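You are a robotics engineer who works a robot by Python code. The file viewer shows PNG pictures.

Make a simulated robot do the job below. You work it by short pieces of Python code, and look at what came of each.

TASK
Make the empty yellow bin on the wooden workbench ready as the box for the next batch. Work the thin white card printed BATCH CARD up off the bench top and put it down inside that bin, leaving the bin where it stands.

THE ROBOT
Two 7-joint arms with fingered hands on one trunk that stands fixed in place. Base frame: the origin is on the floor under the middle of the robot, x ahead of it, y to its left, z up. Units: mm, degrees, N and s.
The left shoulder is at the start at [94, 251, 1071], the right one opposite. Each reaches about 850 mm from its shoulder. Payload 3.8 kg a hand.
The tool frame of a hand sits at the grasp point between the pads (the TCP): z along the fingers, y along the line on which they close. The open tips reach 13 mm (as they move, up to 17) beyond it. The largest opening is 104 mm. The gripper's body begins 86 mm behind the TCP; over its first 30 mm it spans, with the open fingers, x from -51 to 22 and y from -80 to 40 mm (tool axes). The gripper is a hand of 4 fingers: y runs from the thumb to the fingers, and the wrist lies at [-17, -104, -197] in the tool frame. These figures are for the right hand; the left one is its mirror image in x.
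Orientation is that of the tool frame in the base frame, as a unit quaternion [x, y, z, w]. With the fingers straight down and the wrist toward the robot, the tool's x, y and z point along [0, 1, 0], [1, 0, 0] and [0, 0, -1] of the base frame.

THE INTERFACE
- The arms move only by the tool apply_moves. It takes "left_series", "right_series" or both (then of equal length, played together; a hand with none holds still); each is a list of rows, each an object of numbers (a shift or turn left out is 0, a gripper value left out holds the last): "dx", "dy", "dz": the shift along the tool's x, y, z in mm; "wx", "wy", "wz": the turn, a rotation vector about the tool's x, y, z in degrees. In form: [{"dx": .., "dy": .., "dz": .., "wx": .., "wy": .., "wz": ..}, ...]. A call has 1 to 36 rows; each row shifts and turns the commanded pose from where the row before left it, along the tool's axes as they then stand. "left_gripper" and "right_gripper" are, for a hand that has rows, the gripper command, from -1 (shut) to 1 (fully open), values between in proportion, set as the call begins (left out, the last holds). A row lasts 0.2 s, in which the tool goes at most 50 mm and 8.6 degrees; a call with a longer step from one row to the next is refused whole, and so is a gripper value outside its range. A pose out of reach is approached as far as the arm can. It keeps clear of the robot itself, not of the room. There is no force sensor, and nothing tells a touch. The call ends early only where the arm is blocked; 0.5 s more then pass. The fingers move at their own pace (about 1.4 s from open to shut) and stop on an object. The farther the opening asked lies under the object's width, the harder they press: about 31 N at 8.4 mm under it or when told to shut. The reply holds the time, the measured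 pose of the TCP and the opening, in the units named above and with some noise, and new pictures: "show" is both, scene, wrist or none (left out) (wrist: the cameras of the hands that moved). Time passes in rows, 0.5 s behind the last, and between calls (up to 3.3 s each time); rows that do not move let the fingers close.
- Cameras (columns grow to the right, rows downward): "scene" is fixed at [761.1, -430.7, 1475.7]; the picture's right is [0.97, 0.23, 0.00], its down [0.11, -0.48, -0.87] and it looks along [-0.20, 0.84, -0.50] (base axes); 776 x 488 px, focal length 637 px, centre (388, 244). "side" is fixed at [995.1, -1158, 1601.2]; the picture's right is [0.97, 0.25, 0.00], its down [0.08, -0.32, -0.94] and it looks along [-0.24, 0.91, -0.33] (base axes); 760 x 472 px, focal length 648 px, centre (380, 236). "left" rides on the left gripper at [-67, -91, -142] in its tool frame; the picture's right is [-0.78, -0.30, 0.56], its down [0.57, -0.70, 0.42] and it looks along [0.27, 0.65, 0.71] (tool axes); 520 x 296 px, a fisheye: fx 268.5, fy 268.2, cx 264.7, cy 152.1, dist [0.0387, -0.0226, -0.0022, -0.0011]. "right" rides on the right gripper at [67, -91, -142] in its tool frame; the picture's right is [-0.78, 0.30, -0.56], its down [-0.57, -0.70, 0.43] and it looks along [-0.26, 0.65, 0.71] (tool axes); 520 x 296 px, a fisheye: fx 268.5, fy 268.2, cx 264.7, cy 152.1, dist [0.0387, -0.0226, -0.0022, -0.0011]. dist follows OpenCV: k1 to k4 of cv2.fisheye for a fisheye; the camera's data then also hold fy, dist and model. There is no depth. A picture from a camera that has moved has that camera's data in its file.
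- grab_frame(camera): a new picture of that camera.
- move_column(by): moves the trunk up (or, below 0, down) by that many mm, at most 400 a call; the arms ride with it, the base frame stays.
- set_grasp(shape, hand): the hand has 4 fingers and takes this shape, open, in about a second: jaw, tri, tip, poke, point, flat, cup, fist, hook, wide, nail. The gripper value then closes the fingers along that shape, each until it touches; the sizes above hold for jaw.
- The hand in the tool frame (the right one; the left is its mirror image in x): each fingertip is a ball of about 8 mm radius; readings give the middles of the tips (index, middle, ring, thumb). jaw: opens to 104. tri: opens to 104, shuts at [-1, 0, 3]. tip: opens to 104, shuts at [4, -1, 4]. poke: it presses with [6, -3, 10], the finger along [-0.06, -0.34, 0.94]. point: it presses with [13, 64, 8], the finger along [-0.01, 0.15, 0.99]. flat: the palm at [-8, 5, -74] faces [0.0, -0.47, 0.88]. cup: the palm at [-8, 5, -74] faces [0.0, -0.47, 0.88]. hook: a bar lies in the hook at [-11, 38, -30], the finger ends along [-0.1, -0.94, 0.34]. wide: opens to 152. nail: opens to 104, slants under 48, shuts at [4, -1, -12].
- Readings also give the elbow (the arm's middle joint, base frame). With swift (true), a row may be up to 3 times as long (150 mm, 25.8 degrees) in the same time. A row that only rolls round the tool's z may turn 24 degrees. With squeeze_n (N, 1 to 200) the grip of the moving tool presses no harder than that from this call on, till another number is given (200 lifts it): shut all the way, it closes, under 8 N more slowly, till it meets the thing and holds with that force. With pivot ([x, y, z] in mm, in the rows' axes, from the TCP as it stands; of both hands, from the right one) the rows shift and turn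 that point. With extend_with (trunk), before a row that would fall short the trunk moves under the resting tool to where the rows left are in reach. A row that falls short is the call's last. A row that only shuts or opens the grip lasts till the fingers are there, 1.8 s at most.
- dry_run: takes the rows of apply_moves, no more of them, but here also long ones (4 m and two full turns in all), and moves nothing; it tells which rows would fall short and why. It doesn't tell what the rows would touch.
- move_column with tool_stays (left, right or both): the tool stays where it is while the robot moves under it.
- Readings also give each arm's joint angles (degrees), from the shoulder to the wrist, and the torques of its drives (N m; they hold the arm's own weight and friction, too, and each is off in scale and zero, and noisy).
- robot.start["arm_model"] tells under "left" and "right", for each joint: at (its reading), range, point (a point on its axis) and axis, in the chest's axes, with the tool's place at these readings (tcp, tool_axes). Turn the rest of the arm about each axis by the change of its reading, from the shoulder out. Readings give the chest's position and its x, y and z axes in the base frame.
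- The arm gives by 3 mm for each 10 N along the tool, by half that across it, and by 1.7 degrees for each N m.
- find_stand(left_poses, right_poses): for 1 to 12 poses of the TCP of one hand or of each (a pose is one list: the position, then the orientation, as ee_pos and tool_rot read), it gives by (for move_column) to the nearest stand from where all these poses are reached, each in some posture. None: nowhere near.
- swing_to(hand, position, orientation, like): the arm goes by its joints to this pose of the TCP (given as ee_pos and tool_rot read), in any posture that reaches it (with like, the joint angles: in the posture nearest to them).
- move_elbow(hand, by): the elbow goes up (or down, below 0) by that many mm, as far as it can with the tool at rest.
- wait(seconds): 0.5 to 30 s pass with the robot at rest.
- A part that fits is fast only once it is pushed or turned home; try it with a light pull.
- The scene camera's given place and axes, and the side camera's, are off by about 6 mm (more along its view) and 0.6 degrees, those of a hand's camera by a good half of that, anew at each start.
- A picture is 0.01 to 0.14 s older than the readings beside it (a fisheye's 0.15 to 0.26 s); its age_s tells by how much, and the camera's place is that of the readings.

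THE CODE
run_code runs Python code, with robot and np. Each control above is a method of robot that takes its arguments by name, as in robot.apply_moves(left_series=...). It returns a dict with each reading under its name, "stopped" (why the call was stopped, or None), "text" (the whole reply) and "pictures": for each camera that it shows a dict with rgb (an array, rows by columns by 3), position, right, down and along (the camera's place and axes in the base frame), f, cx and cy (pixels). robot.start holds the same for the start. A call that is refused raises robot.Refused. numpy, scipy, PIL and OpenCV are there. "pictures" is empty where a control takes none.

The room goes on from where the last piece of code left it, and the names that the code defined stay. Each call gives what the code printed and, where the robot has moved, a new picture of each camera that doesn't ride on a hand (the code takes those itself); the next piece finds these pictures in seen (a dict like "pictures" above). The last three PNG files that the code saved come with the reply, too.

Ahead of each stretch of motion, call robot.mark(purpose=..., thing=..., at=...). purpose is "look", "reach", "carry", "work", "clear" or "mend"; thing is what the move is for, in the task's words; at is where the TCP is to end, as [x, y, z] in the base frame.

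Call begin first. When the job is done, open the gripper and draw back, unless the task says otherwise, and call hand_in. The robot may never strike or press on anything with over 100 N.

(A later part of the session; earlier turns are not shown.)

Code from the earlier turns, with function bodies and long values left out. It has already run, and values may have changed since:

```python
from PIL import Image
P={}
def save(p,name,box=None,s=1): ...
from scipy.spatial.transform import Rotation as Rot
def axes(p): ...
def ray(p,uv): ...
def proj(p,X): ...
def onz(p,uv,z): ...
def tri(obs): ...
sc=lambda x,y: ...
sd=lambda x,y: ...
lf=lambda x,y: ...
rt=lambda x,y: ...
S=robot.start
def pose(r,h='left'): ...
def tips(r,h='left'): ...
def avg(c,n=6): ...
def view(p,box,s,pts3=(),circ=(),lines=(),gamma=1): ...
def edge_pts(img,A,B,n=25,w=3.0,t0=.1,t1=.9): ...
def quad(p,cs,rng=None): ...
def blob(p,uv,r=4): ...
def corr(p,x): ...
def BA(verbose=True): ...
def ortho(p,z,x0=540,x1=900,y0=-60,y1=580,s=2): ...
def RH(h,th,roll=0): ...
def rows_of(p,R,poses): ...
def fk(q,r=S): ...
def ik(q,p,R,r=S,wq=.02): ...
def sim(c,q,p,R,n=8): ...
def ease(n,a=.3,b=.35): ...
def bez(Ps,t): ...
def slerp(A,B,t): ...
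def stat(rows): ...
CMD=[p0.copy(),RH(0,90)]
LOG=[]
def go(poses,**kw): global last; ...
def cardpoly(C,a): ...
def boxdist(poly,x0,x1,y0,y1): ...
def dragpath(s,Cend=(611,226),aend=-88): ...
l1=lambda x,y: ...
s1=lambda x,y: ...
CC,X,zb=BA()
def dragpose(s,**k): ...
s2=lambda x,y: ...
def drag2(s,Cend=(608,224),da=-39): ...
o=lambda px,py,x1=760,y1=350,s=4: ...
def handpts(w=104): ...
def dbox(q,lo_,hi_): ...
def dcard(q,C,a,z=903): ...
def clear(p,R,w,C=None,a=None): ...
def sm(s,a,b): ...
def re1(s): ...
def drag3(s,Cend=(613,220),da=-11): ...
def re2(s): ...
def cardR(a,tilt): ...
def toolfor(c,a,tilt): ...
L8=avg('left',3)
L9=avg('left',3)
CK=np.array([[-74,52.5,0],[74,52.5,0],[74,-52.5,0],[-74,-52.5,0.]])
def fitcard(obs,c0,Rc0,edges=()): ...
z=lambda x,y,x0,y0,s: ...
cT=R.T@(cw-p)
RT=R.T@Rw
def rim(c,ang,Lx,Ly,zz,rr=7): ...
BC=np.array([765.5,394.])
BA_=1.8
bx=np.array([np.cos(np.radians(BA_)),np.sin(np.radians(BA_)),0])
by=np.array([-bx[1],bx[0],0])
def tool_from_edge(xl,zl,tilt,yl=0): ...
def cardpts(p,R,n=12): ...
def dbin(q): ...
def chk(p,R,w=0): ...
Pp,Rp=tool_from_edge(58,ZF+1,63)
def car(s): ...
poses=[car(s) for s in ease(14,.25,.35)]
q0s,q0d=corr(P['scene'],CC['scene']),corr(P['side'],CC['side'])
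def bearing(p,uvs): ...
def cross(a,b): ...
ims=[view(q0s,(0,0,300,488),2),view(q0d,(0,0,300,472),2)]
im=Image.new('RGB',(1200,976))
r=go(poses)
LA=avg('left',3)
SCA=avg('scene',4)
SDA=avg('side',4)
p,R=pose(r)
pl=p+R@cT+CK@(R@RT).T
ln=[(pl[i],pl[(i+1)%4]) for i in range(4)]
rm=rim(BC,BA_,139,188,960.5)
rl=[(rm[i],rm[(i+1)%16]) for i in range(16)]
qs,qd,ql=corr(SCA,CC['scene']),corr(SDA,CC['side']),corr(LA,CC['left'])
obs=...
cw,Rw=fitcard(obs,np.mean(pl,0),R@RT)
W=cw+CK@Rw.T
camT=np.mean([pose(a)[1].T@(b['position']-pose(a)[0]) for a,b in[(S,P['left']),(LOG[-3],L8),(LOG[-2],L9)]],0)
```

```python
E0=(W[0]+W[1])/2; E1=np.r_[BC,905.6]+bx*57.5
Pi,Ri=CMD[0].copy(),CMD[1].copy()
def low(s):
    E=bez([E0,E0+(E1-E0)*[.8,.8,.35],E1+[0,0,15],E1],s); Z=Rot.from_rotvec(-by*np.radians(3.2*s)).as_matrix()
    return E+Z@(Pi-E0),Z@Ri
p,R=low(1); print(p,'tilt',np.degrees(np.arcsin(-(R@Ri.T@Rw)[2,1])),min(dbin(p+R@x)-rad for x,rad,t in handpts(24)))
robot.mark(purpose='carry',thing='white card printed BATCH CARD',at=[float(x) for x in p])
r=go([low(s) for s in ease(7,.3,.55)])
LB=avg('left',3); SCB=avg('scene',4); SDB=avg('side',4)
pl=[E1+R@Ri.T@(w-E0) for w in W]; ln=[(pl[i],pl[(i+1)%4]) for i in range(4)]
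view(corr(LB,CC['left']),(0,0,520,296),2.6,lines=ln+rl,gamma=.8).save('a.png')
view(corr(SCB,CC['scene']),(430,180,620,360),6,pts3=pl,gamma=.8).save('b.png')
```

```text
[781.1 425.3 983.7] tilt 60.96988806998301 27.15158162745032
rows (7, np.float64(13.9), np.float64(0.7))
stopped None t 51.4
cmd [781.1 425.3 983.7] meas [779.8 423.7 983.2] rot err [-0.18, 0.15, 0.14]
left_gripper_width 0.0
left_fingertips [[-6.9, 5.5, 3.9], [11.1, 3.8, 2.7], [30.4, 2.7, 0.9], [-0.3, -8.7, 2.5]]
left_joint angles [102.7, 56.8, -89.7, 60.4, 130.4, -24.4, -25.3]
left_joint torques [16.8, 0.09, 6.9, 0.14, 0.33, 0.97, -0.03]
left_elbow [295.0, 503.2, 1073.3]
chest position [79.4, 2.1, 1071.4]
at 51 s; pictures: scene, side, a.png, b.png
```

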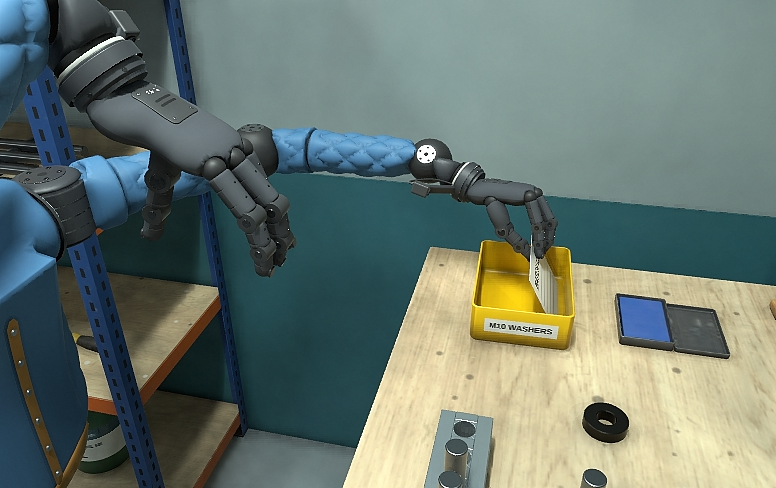

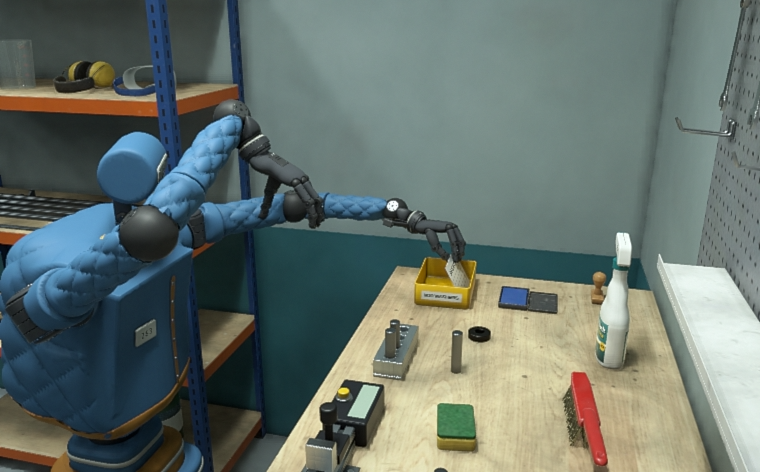

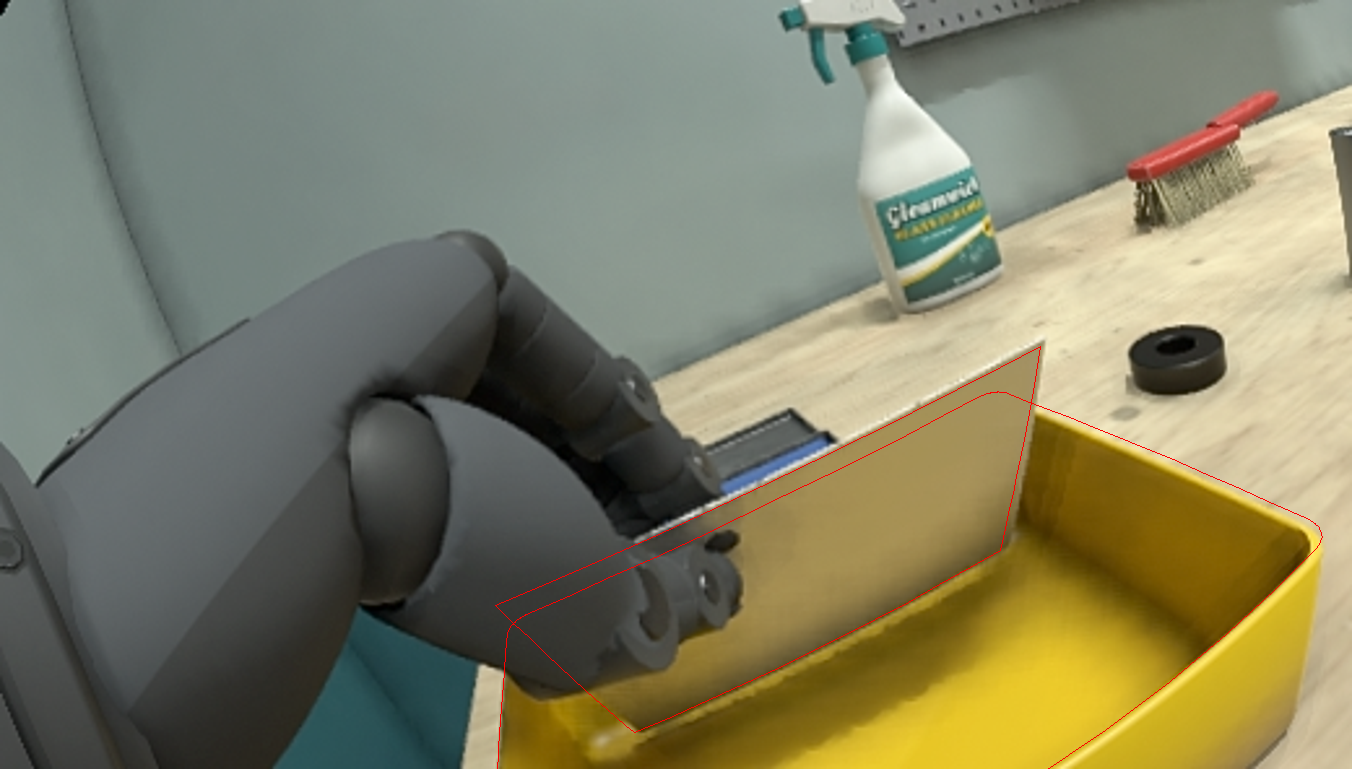

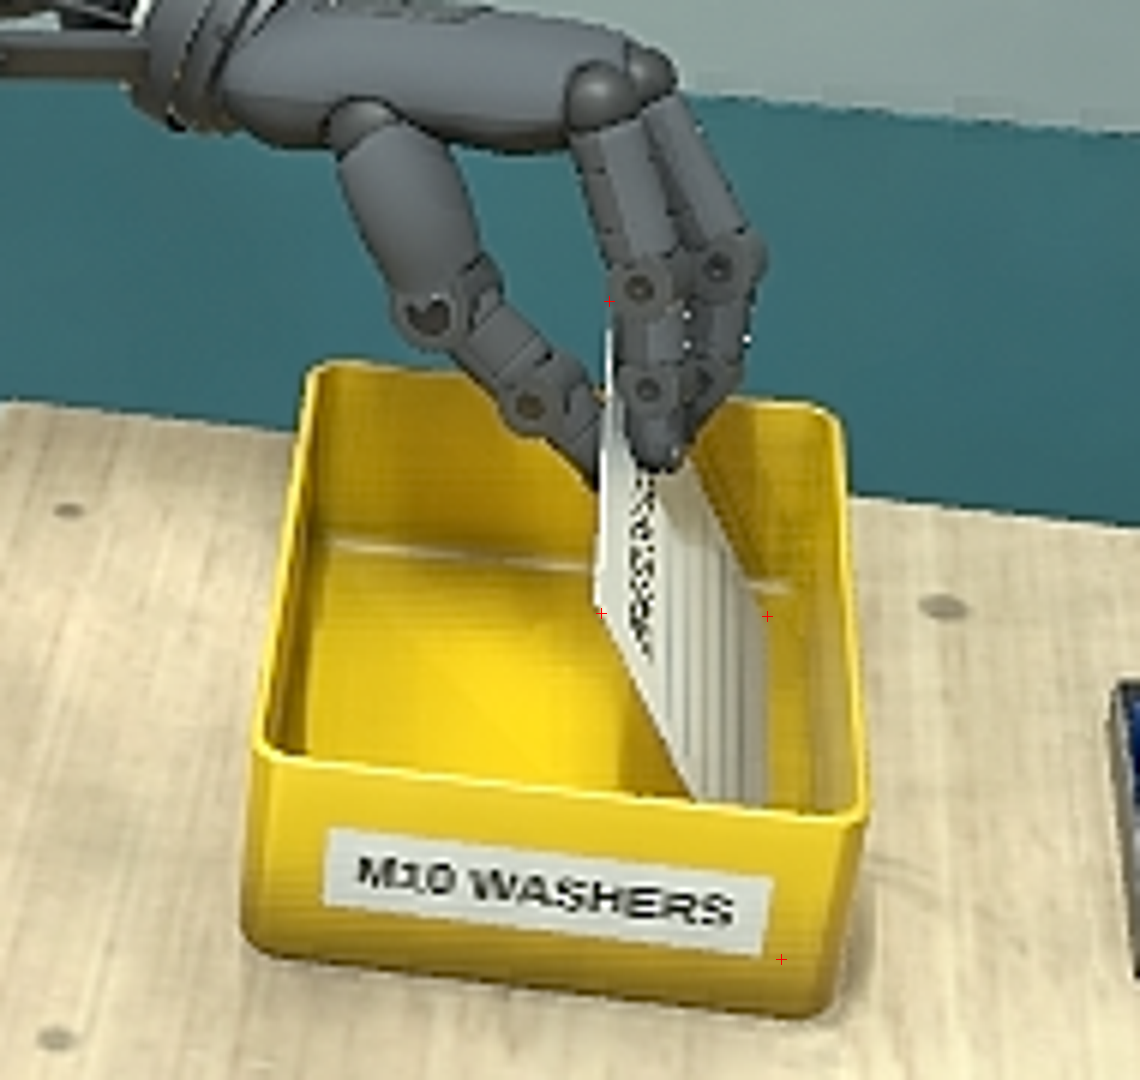

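```python
Pj,Rj=CMD[0]+[0,0,-1],CMD[1].copy()
robot.mark(purpose='clear',thing='white card printed BATCH CARD',at=[float(x) for x in Pj])
r=go([(Pj,Rj)]*3,left_gripper=22/52-1); print(tips(r))
LC=avg('left',3); SCC=avg('scene',4)
view(corr(LC,CC['left']),(0,0,520,296),2.6,lines=ln,gamma=.8).save('a.png')
view(corr(SCC,CC['scene']),(430,180,620,360),6,pts3=pl,gamma=.8).save('b.png')
```

```text
rows (3, np.float64(1.0), np.float64(0.0))
stopped None t 52.5
cmd [781.1 425.3 982.7] meas [779.5 423.7 983.8] rot err [-0.18, 0.15, 0.14]
left_gripper_width 16.4
left_fingertips [[-7.9, 17.3, 3.7], [10.8, 16.1, 4.2], [30.4, 13.6, 0.0], [0.6, -18.9, 3.1]]
left_joint angles [102.4, 56.9, -89.5, 60.4, 130.5, -24.4, -25.6]
left_joint torques [17.0, -0.45, 7.06, 0.07, 0.32, 0.94, 0.0]
left_elbow [294.7, 504.7, 1073.4]
chest position [79.3, 2.1, 1071.4]
[[793.9 414.2 992.7]
 [797.6 431.4 986.3]
 [798.1 451.3 982.5]
 [765.4 423.9 970.8]]
at 53 s; pictures: scene, side, a.png, b.png
```

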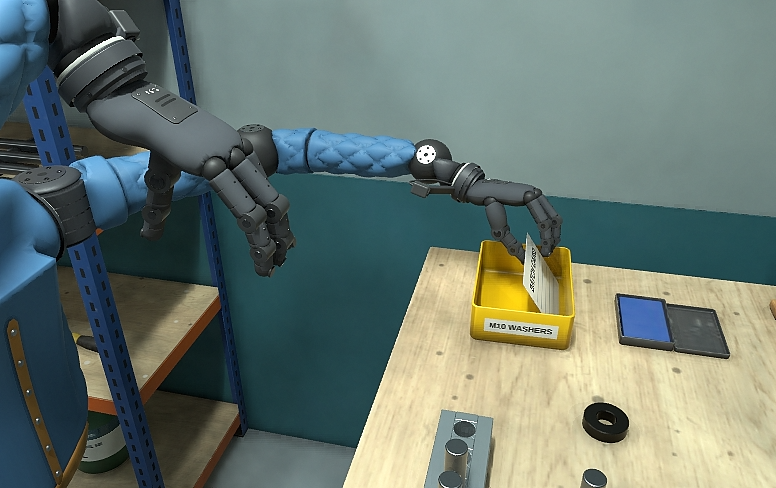

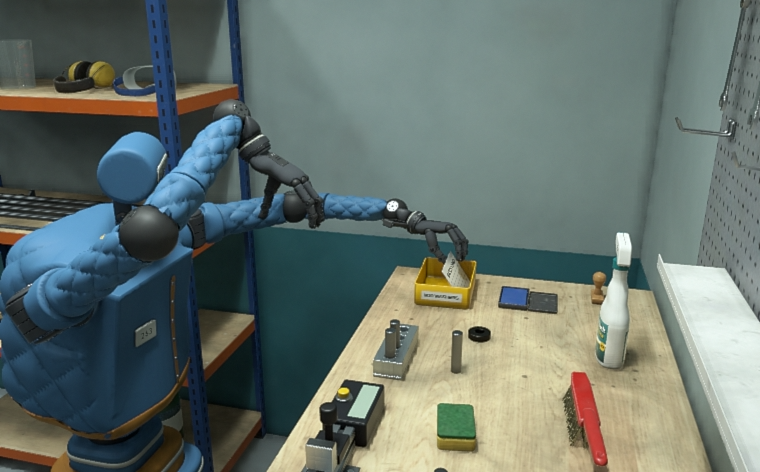

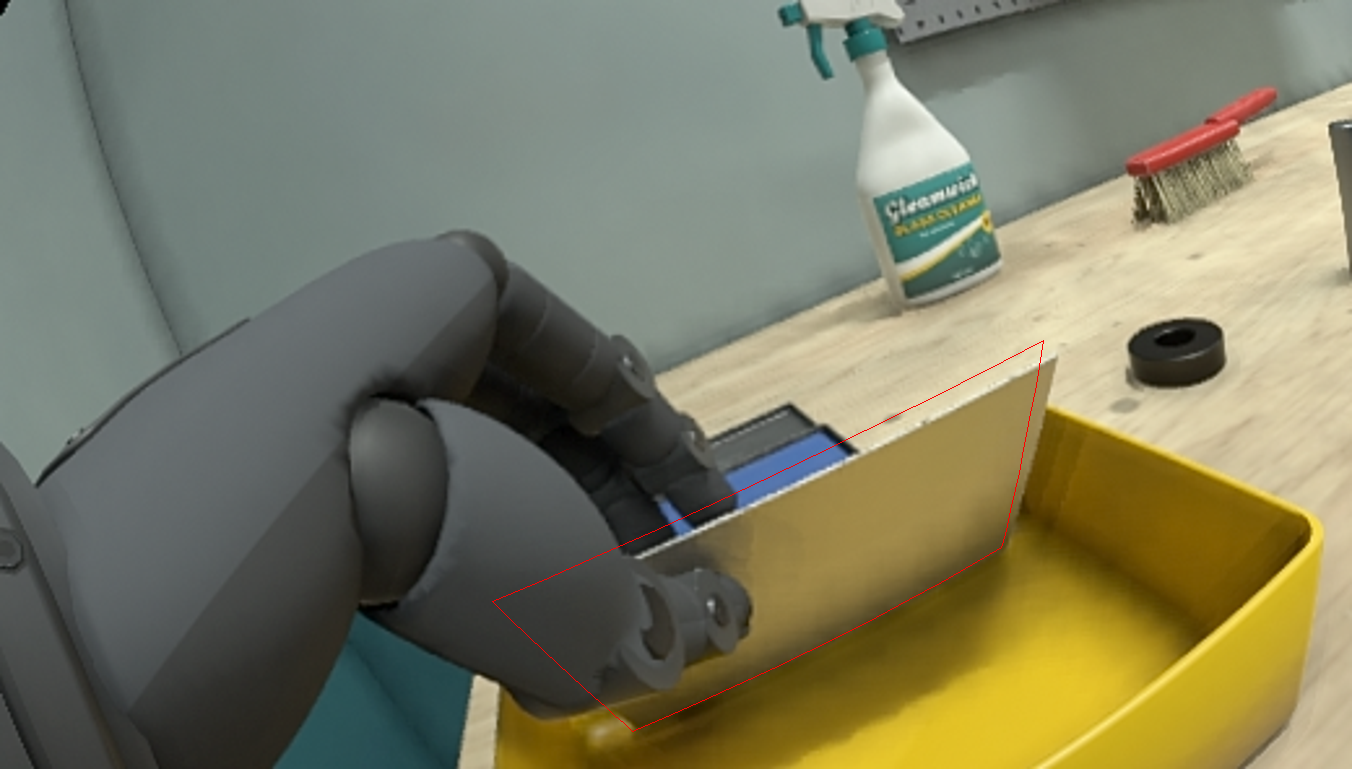

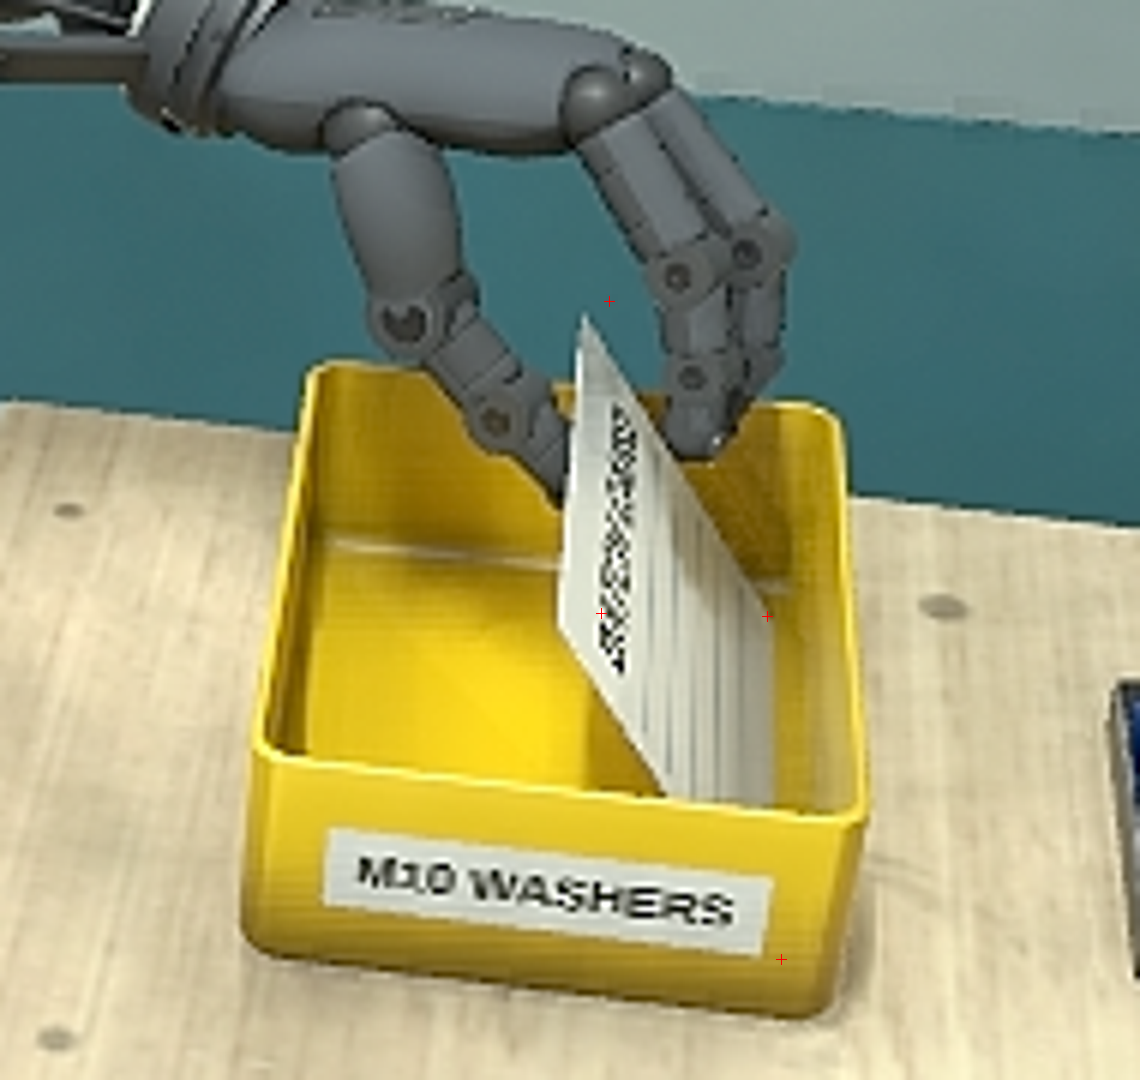

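```python
Pk=Pj+[-42,0,30]
poses=[(bez([Pj,Pj+[-26,0,8],Pk],s),Rj) for s in ease(7,.3,.2)]
print([round(min(dbin(p+R@x)-rad for x,rad,t in handpts(24))) for p,R in poses])
robot.mark(purpose='clear',thing='white card printed BATCH CARD',at=[float(x) for x in Pk])
r=go(poses)
LD=avg('left',3); SCD=avg('scene',4)
view(corr(LD,CC['left']),(0,0,520,296),2.6,gamma=.8).save('a.png')
view(corr(SCD,CC['scene']),(430,180,620,360),6,gamma=.8).save('b.png')
```

```text
[30, 34, 36, 35, 36, 37, 38]
rows (7, np.float64(9.1), np.float64(0.0))
stopped None t 54.3
cmd [ 739.1  425.3 1012.7] meas [ 737.5  423.7 1014.1] rot err [-0.18, 0.15, 0.14]
left_gripper_width 22.0
left_fingertips [[-8.4, 18.9, 3.7], [10.8, 18.4, 3.9], [30.8, 19.4, -0.2], [0.6, -19.6, 3.4]]
left_joint angles [110.5, 65.5, -95.9, 74.3, 121.1, -22.9, -12.1]
left_joint torques [14.08, -2.17, 7.93, -0.55, 0.33, 0.98, -0.06]
left_elbow [251.7, 531.3, 1091.4]
chest position [79.0, 2.2, 1071.4]
at 54 s; pictures: scene, side, a.png, b.png
```

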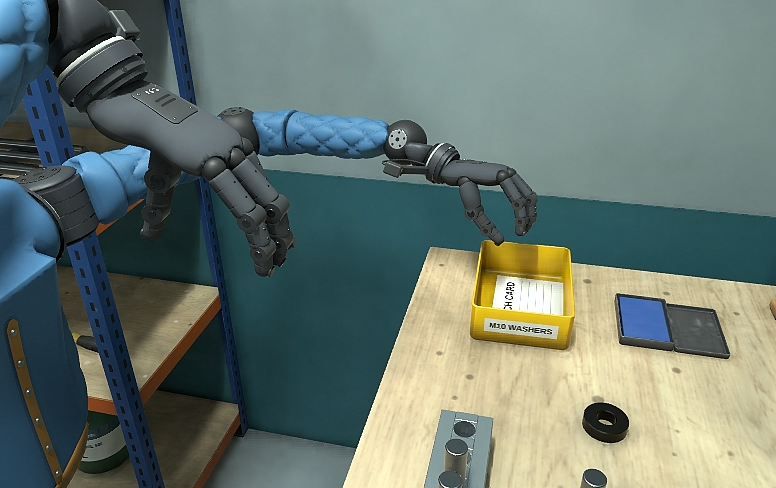

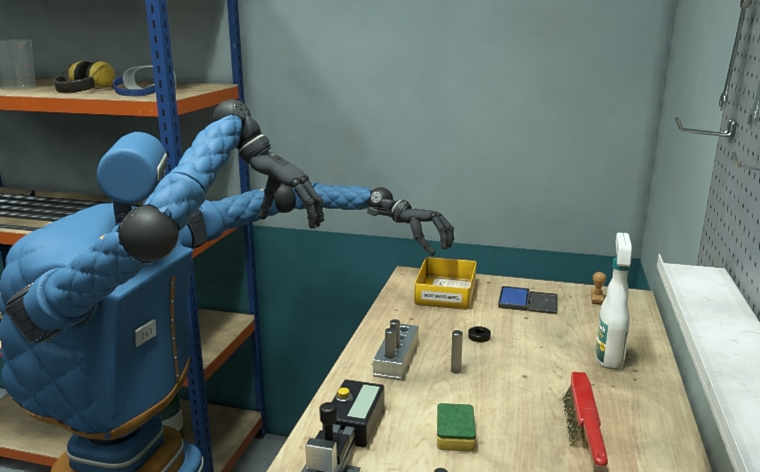

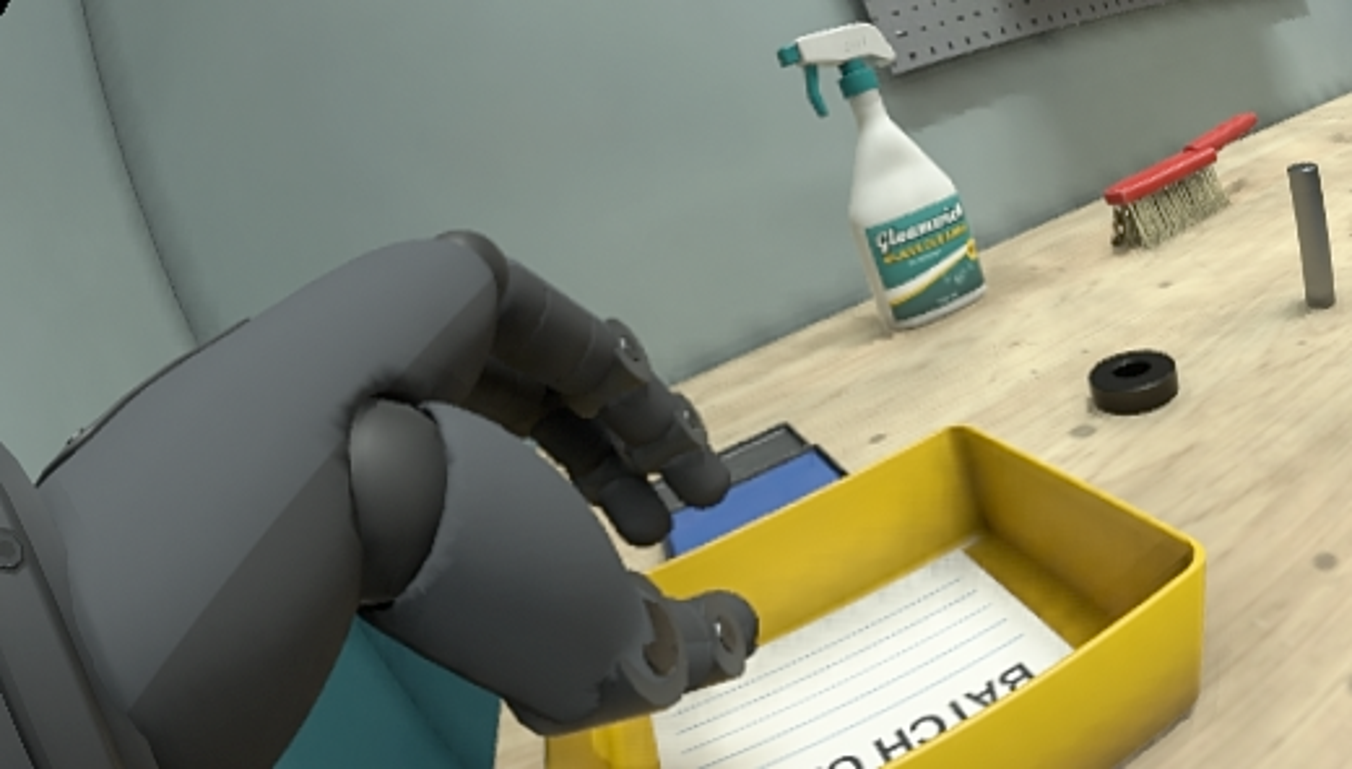

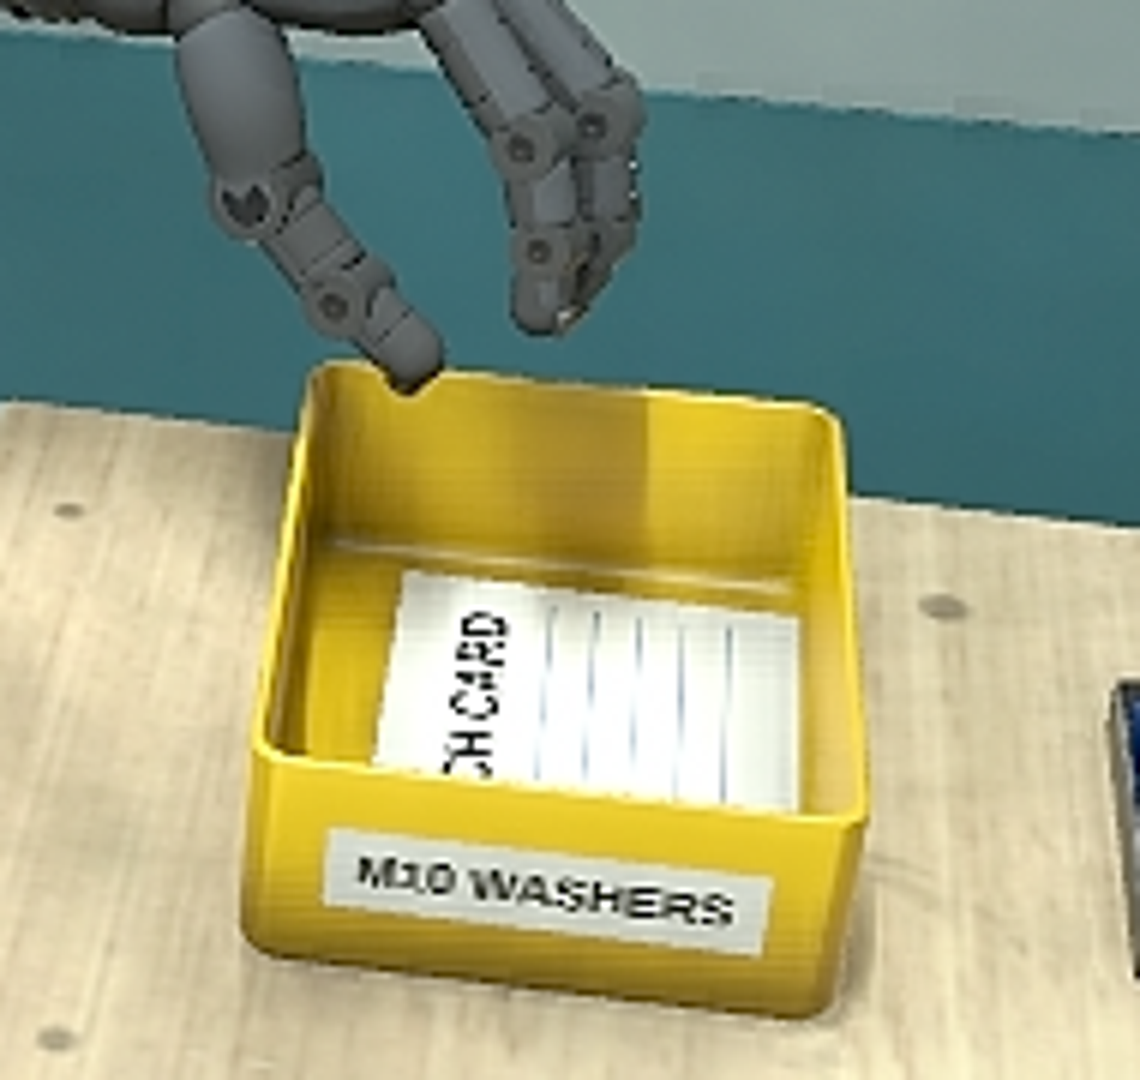

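```python
Pl=np.array([600,370,1130.]); Rl=RH(-15,68)
poses=[(bez([Pk,Pk+[-25,0,55],Pl],s),slerp(Rj,Rl,s)) for s in ease(8,.25,.45)]
d=robot.dry_run(left_series=rows_of(CMD[0],CMD[1],poses)); print(d['text'])
assert 'every row is in reach' in d['text']
robot.mark(purpose='clear',thing='white card printed BATCH CARD',at=[float(x) for x in Pl])
r=go(poses,left_gripper=1)
SCE=avg('scene',5); SDE=avg('side',5); LE=avg('left',3)
im=Image.new('RGB',(1188,1608)); im.paste(view(P['scene'],(380,220,776,488),3),(0,0)); im.paste(view(SCE,(380,220,776,488),3),(0,804)); im.save('a.png')
df=np.abs(SDE['rgb'].astype(float)-P['side']['rgb']).mean(2); Image.fromarray(np.clip(df*4,0,255).astype(np.uint8)).resize((1140,708)).save('b.png')
view(LE,(0,0,520,296),2.6).save('c.png')
qs=corr(SCE,CC['scene']); a_,b_=onz(qs,z(403,570,430,180,6),905.5),onz(qs,z(800,619,430,180,6),905.5); print('far corners of card at floor height',a_,b_,np.linalg.norm(a_-b_))
```

```text
every row is in reach
left fingertips at the last pose, as now bent (base frame): [[615.0, 356.0, 1134.0], [620.0, 374.0, 1134.0], [624.0, 394.0, 1138.0], [582.0, 373.0, 1121.0]]
rows (8, np.float64(35.7), np.float64(3.5))
stopped None t 56.3
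cmd [ 600.  370. 1130.] meas [ 598.2  367.6 1130.4] rot err [0.14, -0.14, 0.13]
left_gripper_width 101.8
left_fingertips [[-12.2, 59.6, 3.5], [11.9, 60.0, 4.4], [35.1, 60.3, 0.4], [-0.7, -60.0, 0.7]]
left_joint angles [140.1, 72.7, -99.5, 102.8, 89.4, -57.5, 19.7]
left_joint torques [11.31, -7.02, 7.24, -1.31, -0.2, 1.0, 0.05]
left_elbow [195.4, 549.5, 1147.7]
chest position [77.6, 1.2, 1075.1]
far corners of card at floor height [722.9 472.4 905.5] [829.  471.3 905.5] 106.04429406947403
at 56 s; pictures: scene, side, a.png, b.png, c.png
```

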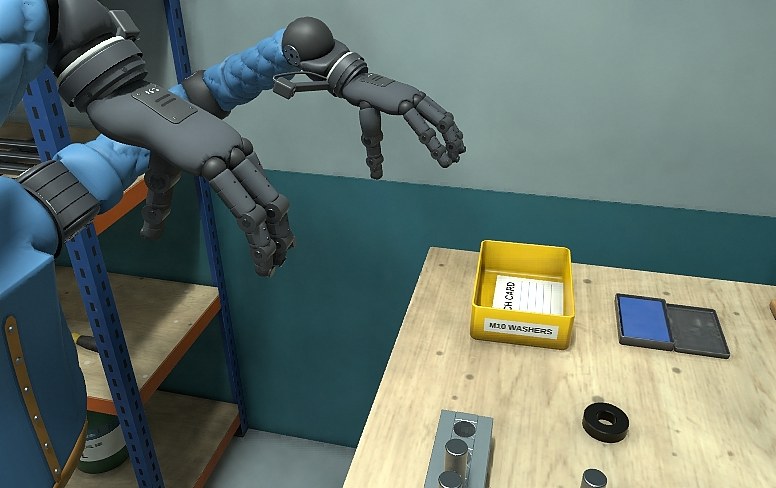

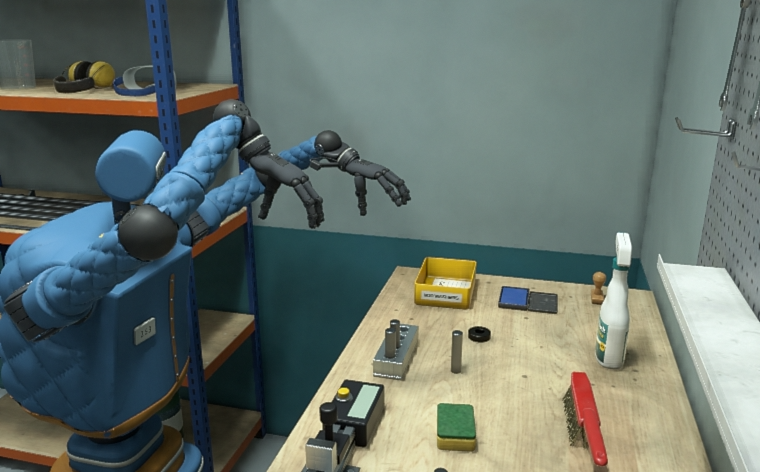

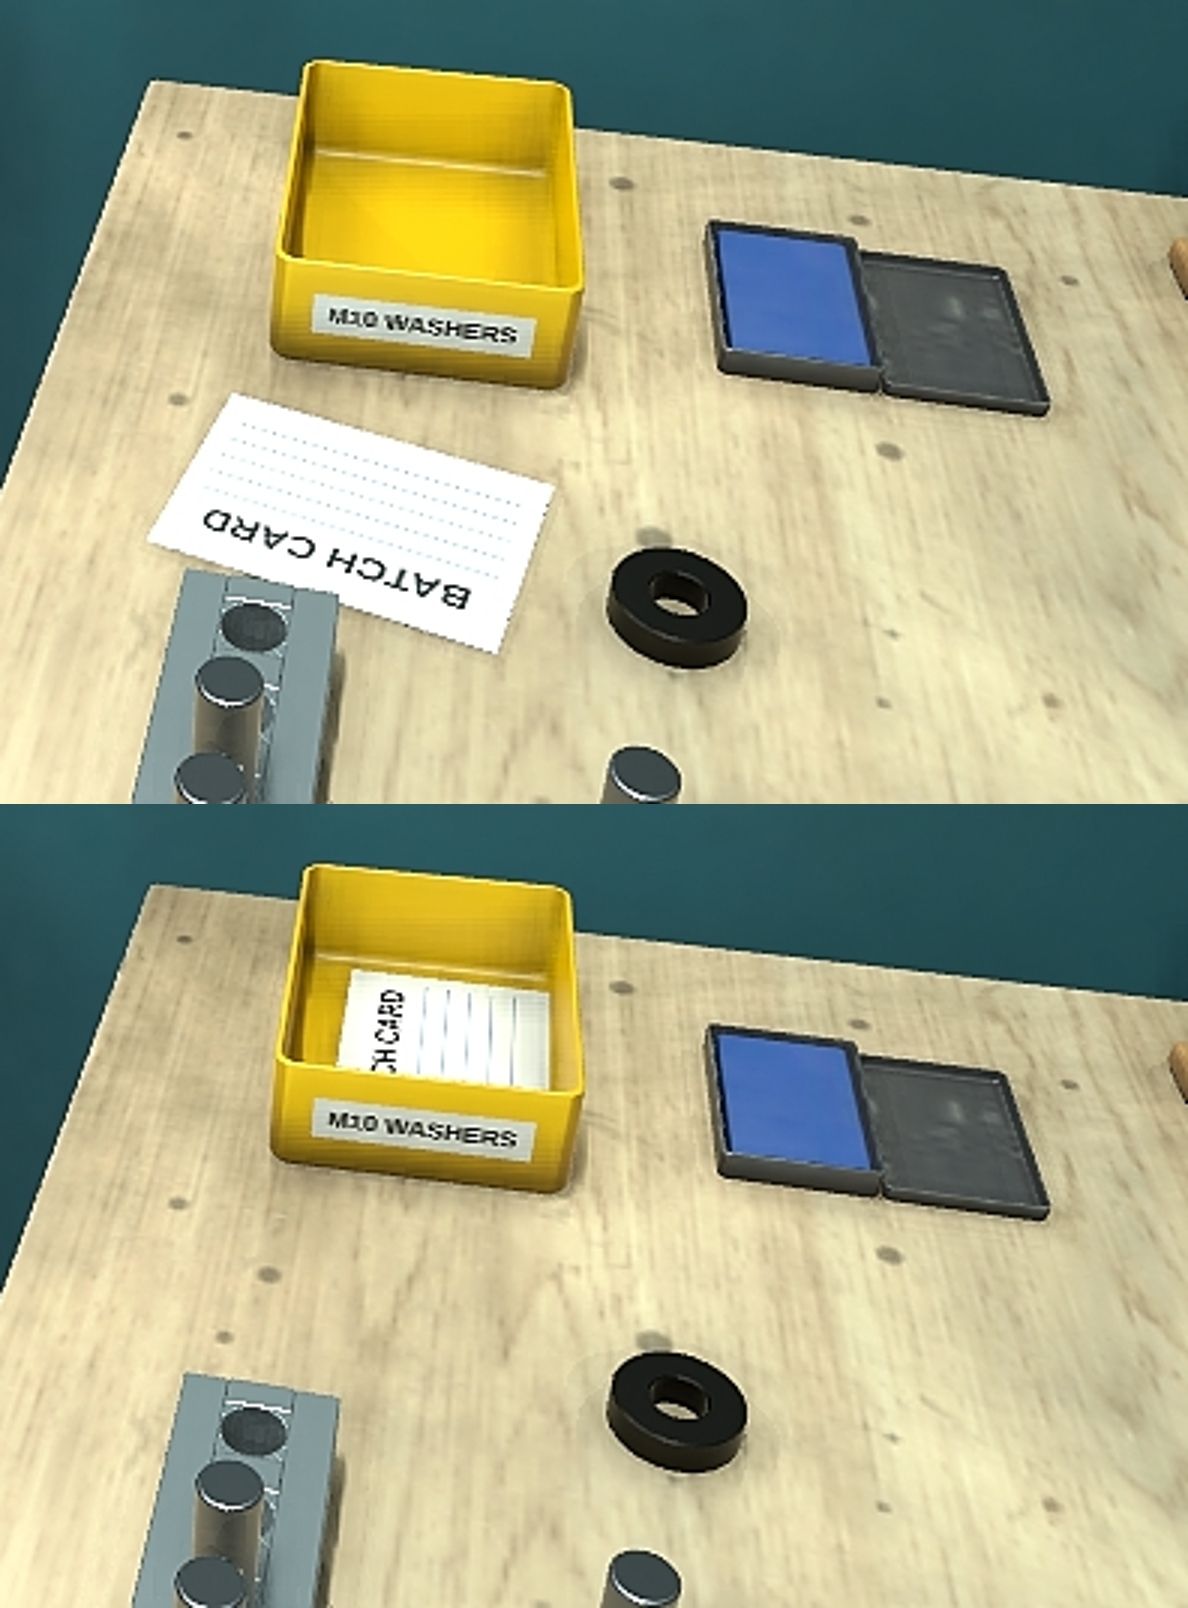

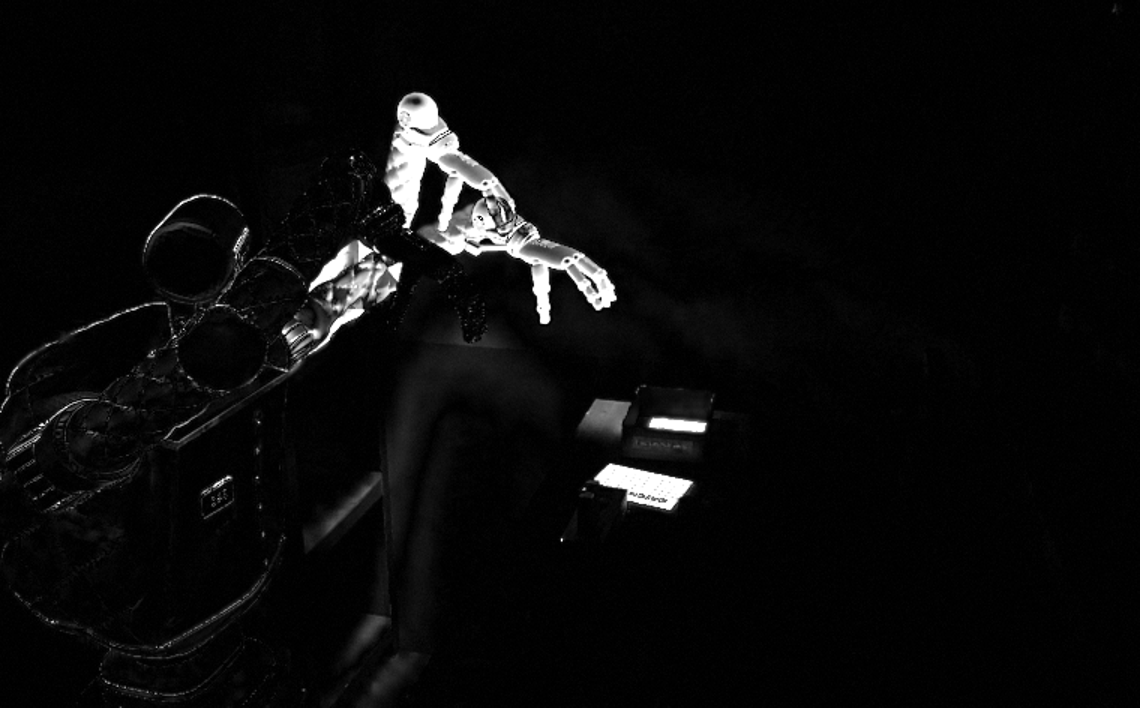

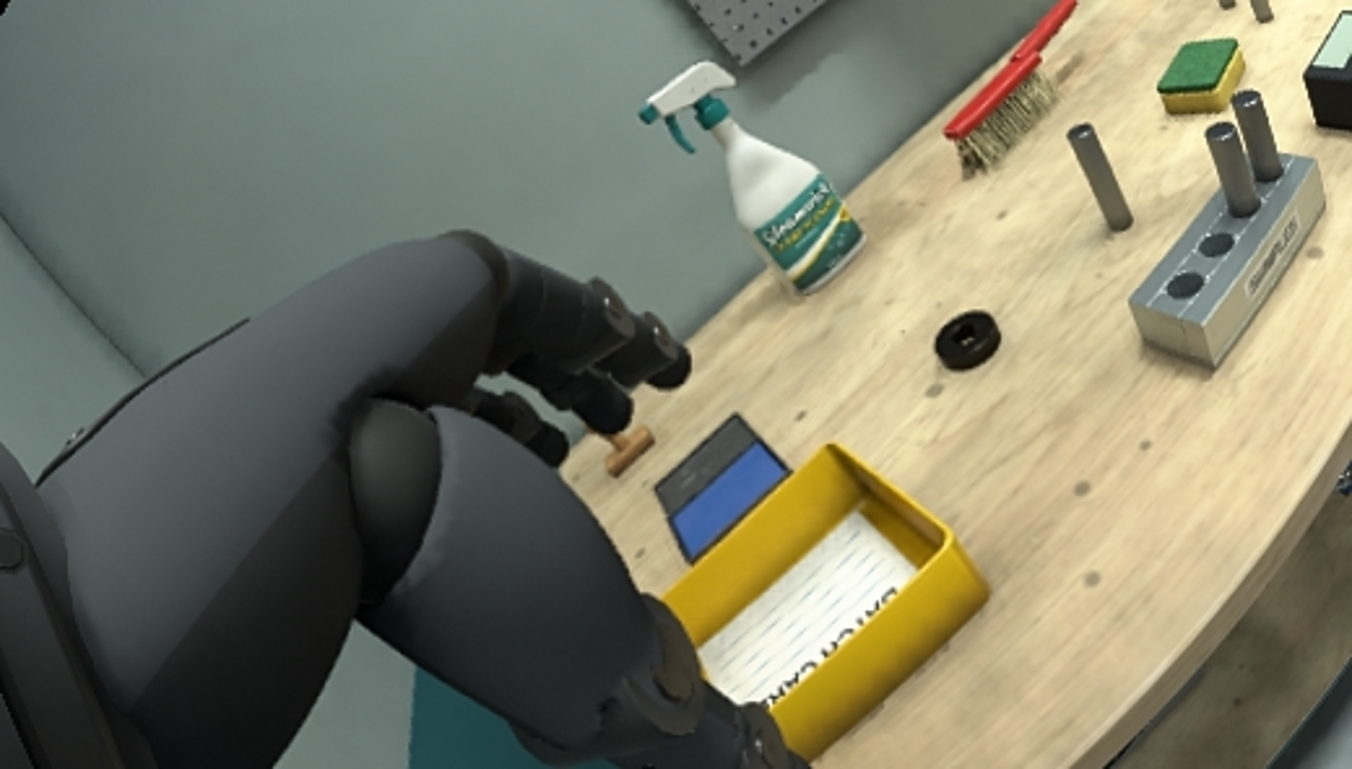

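Request:
hand_in()

```text
Handed in.
```

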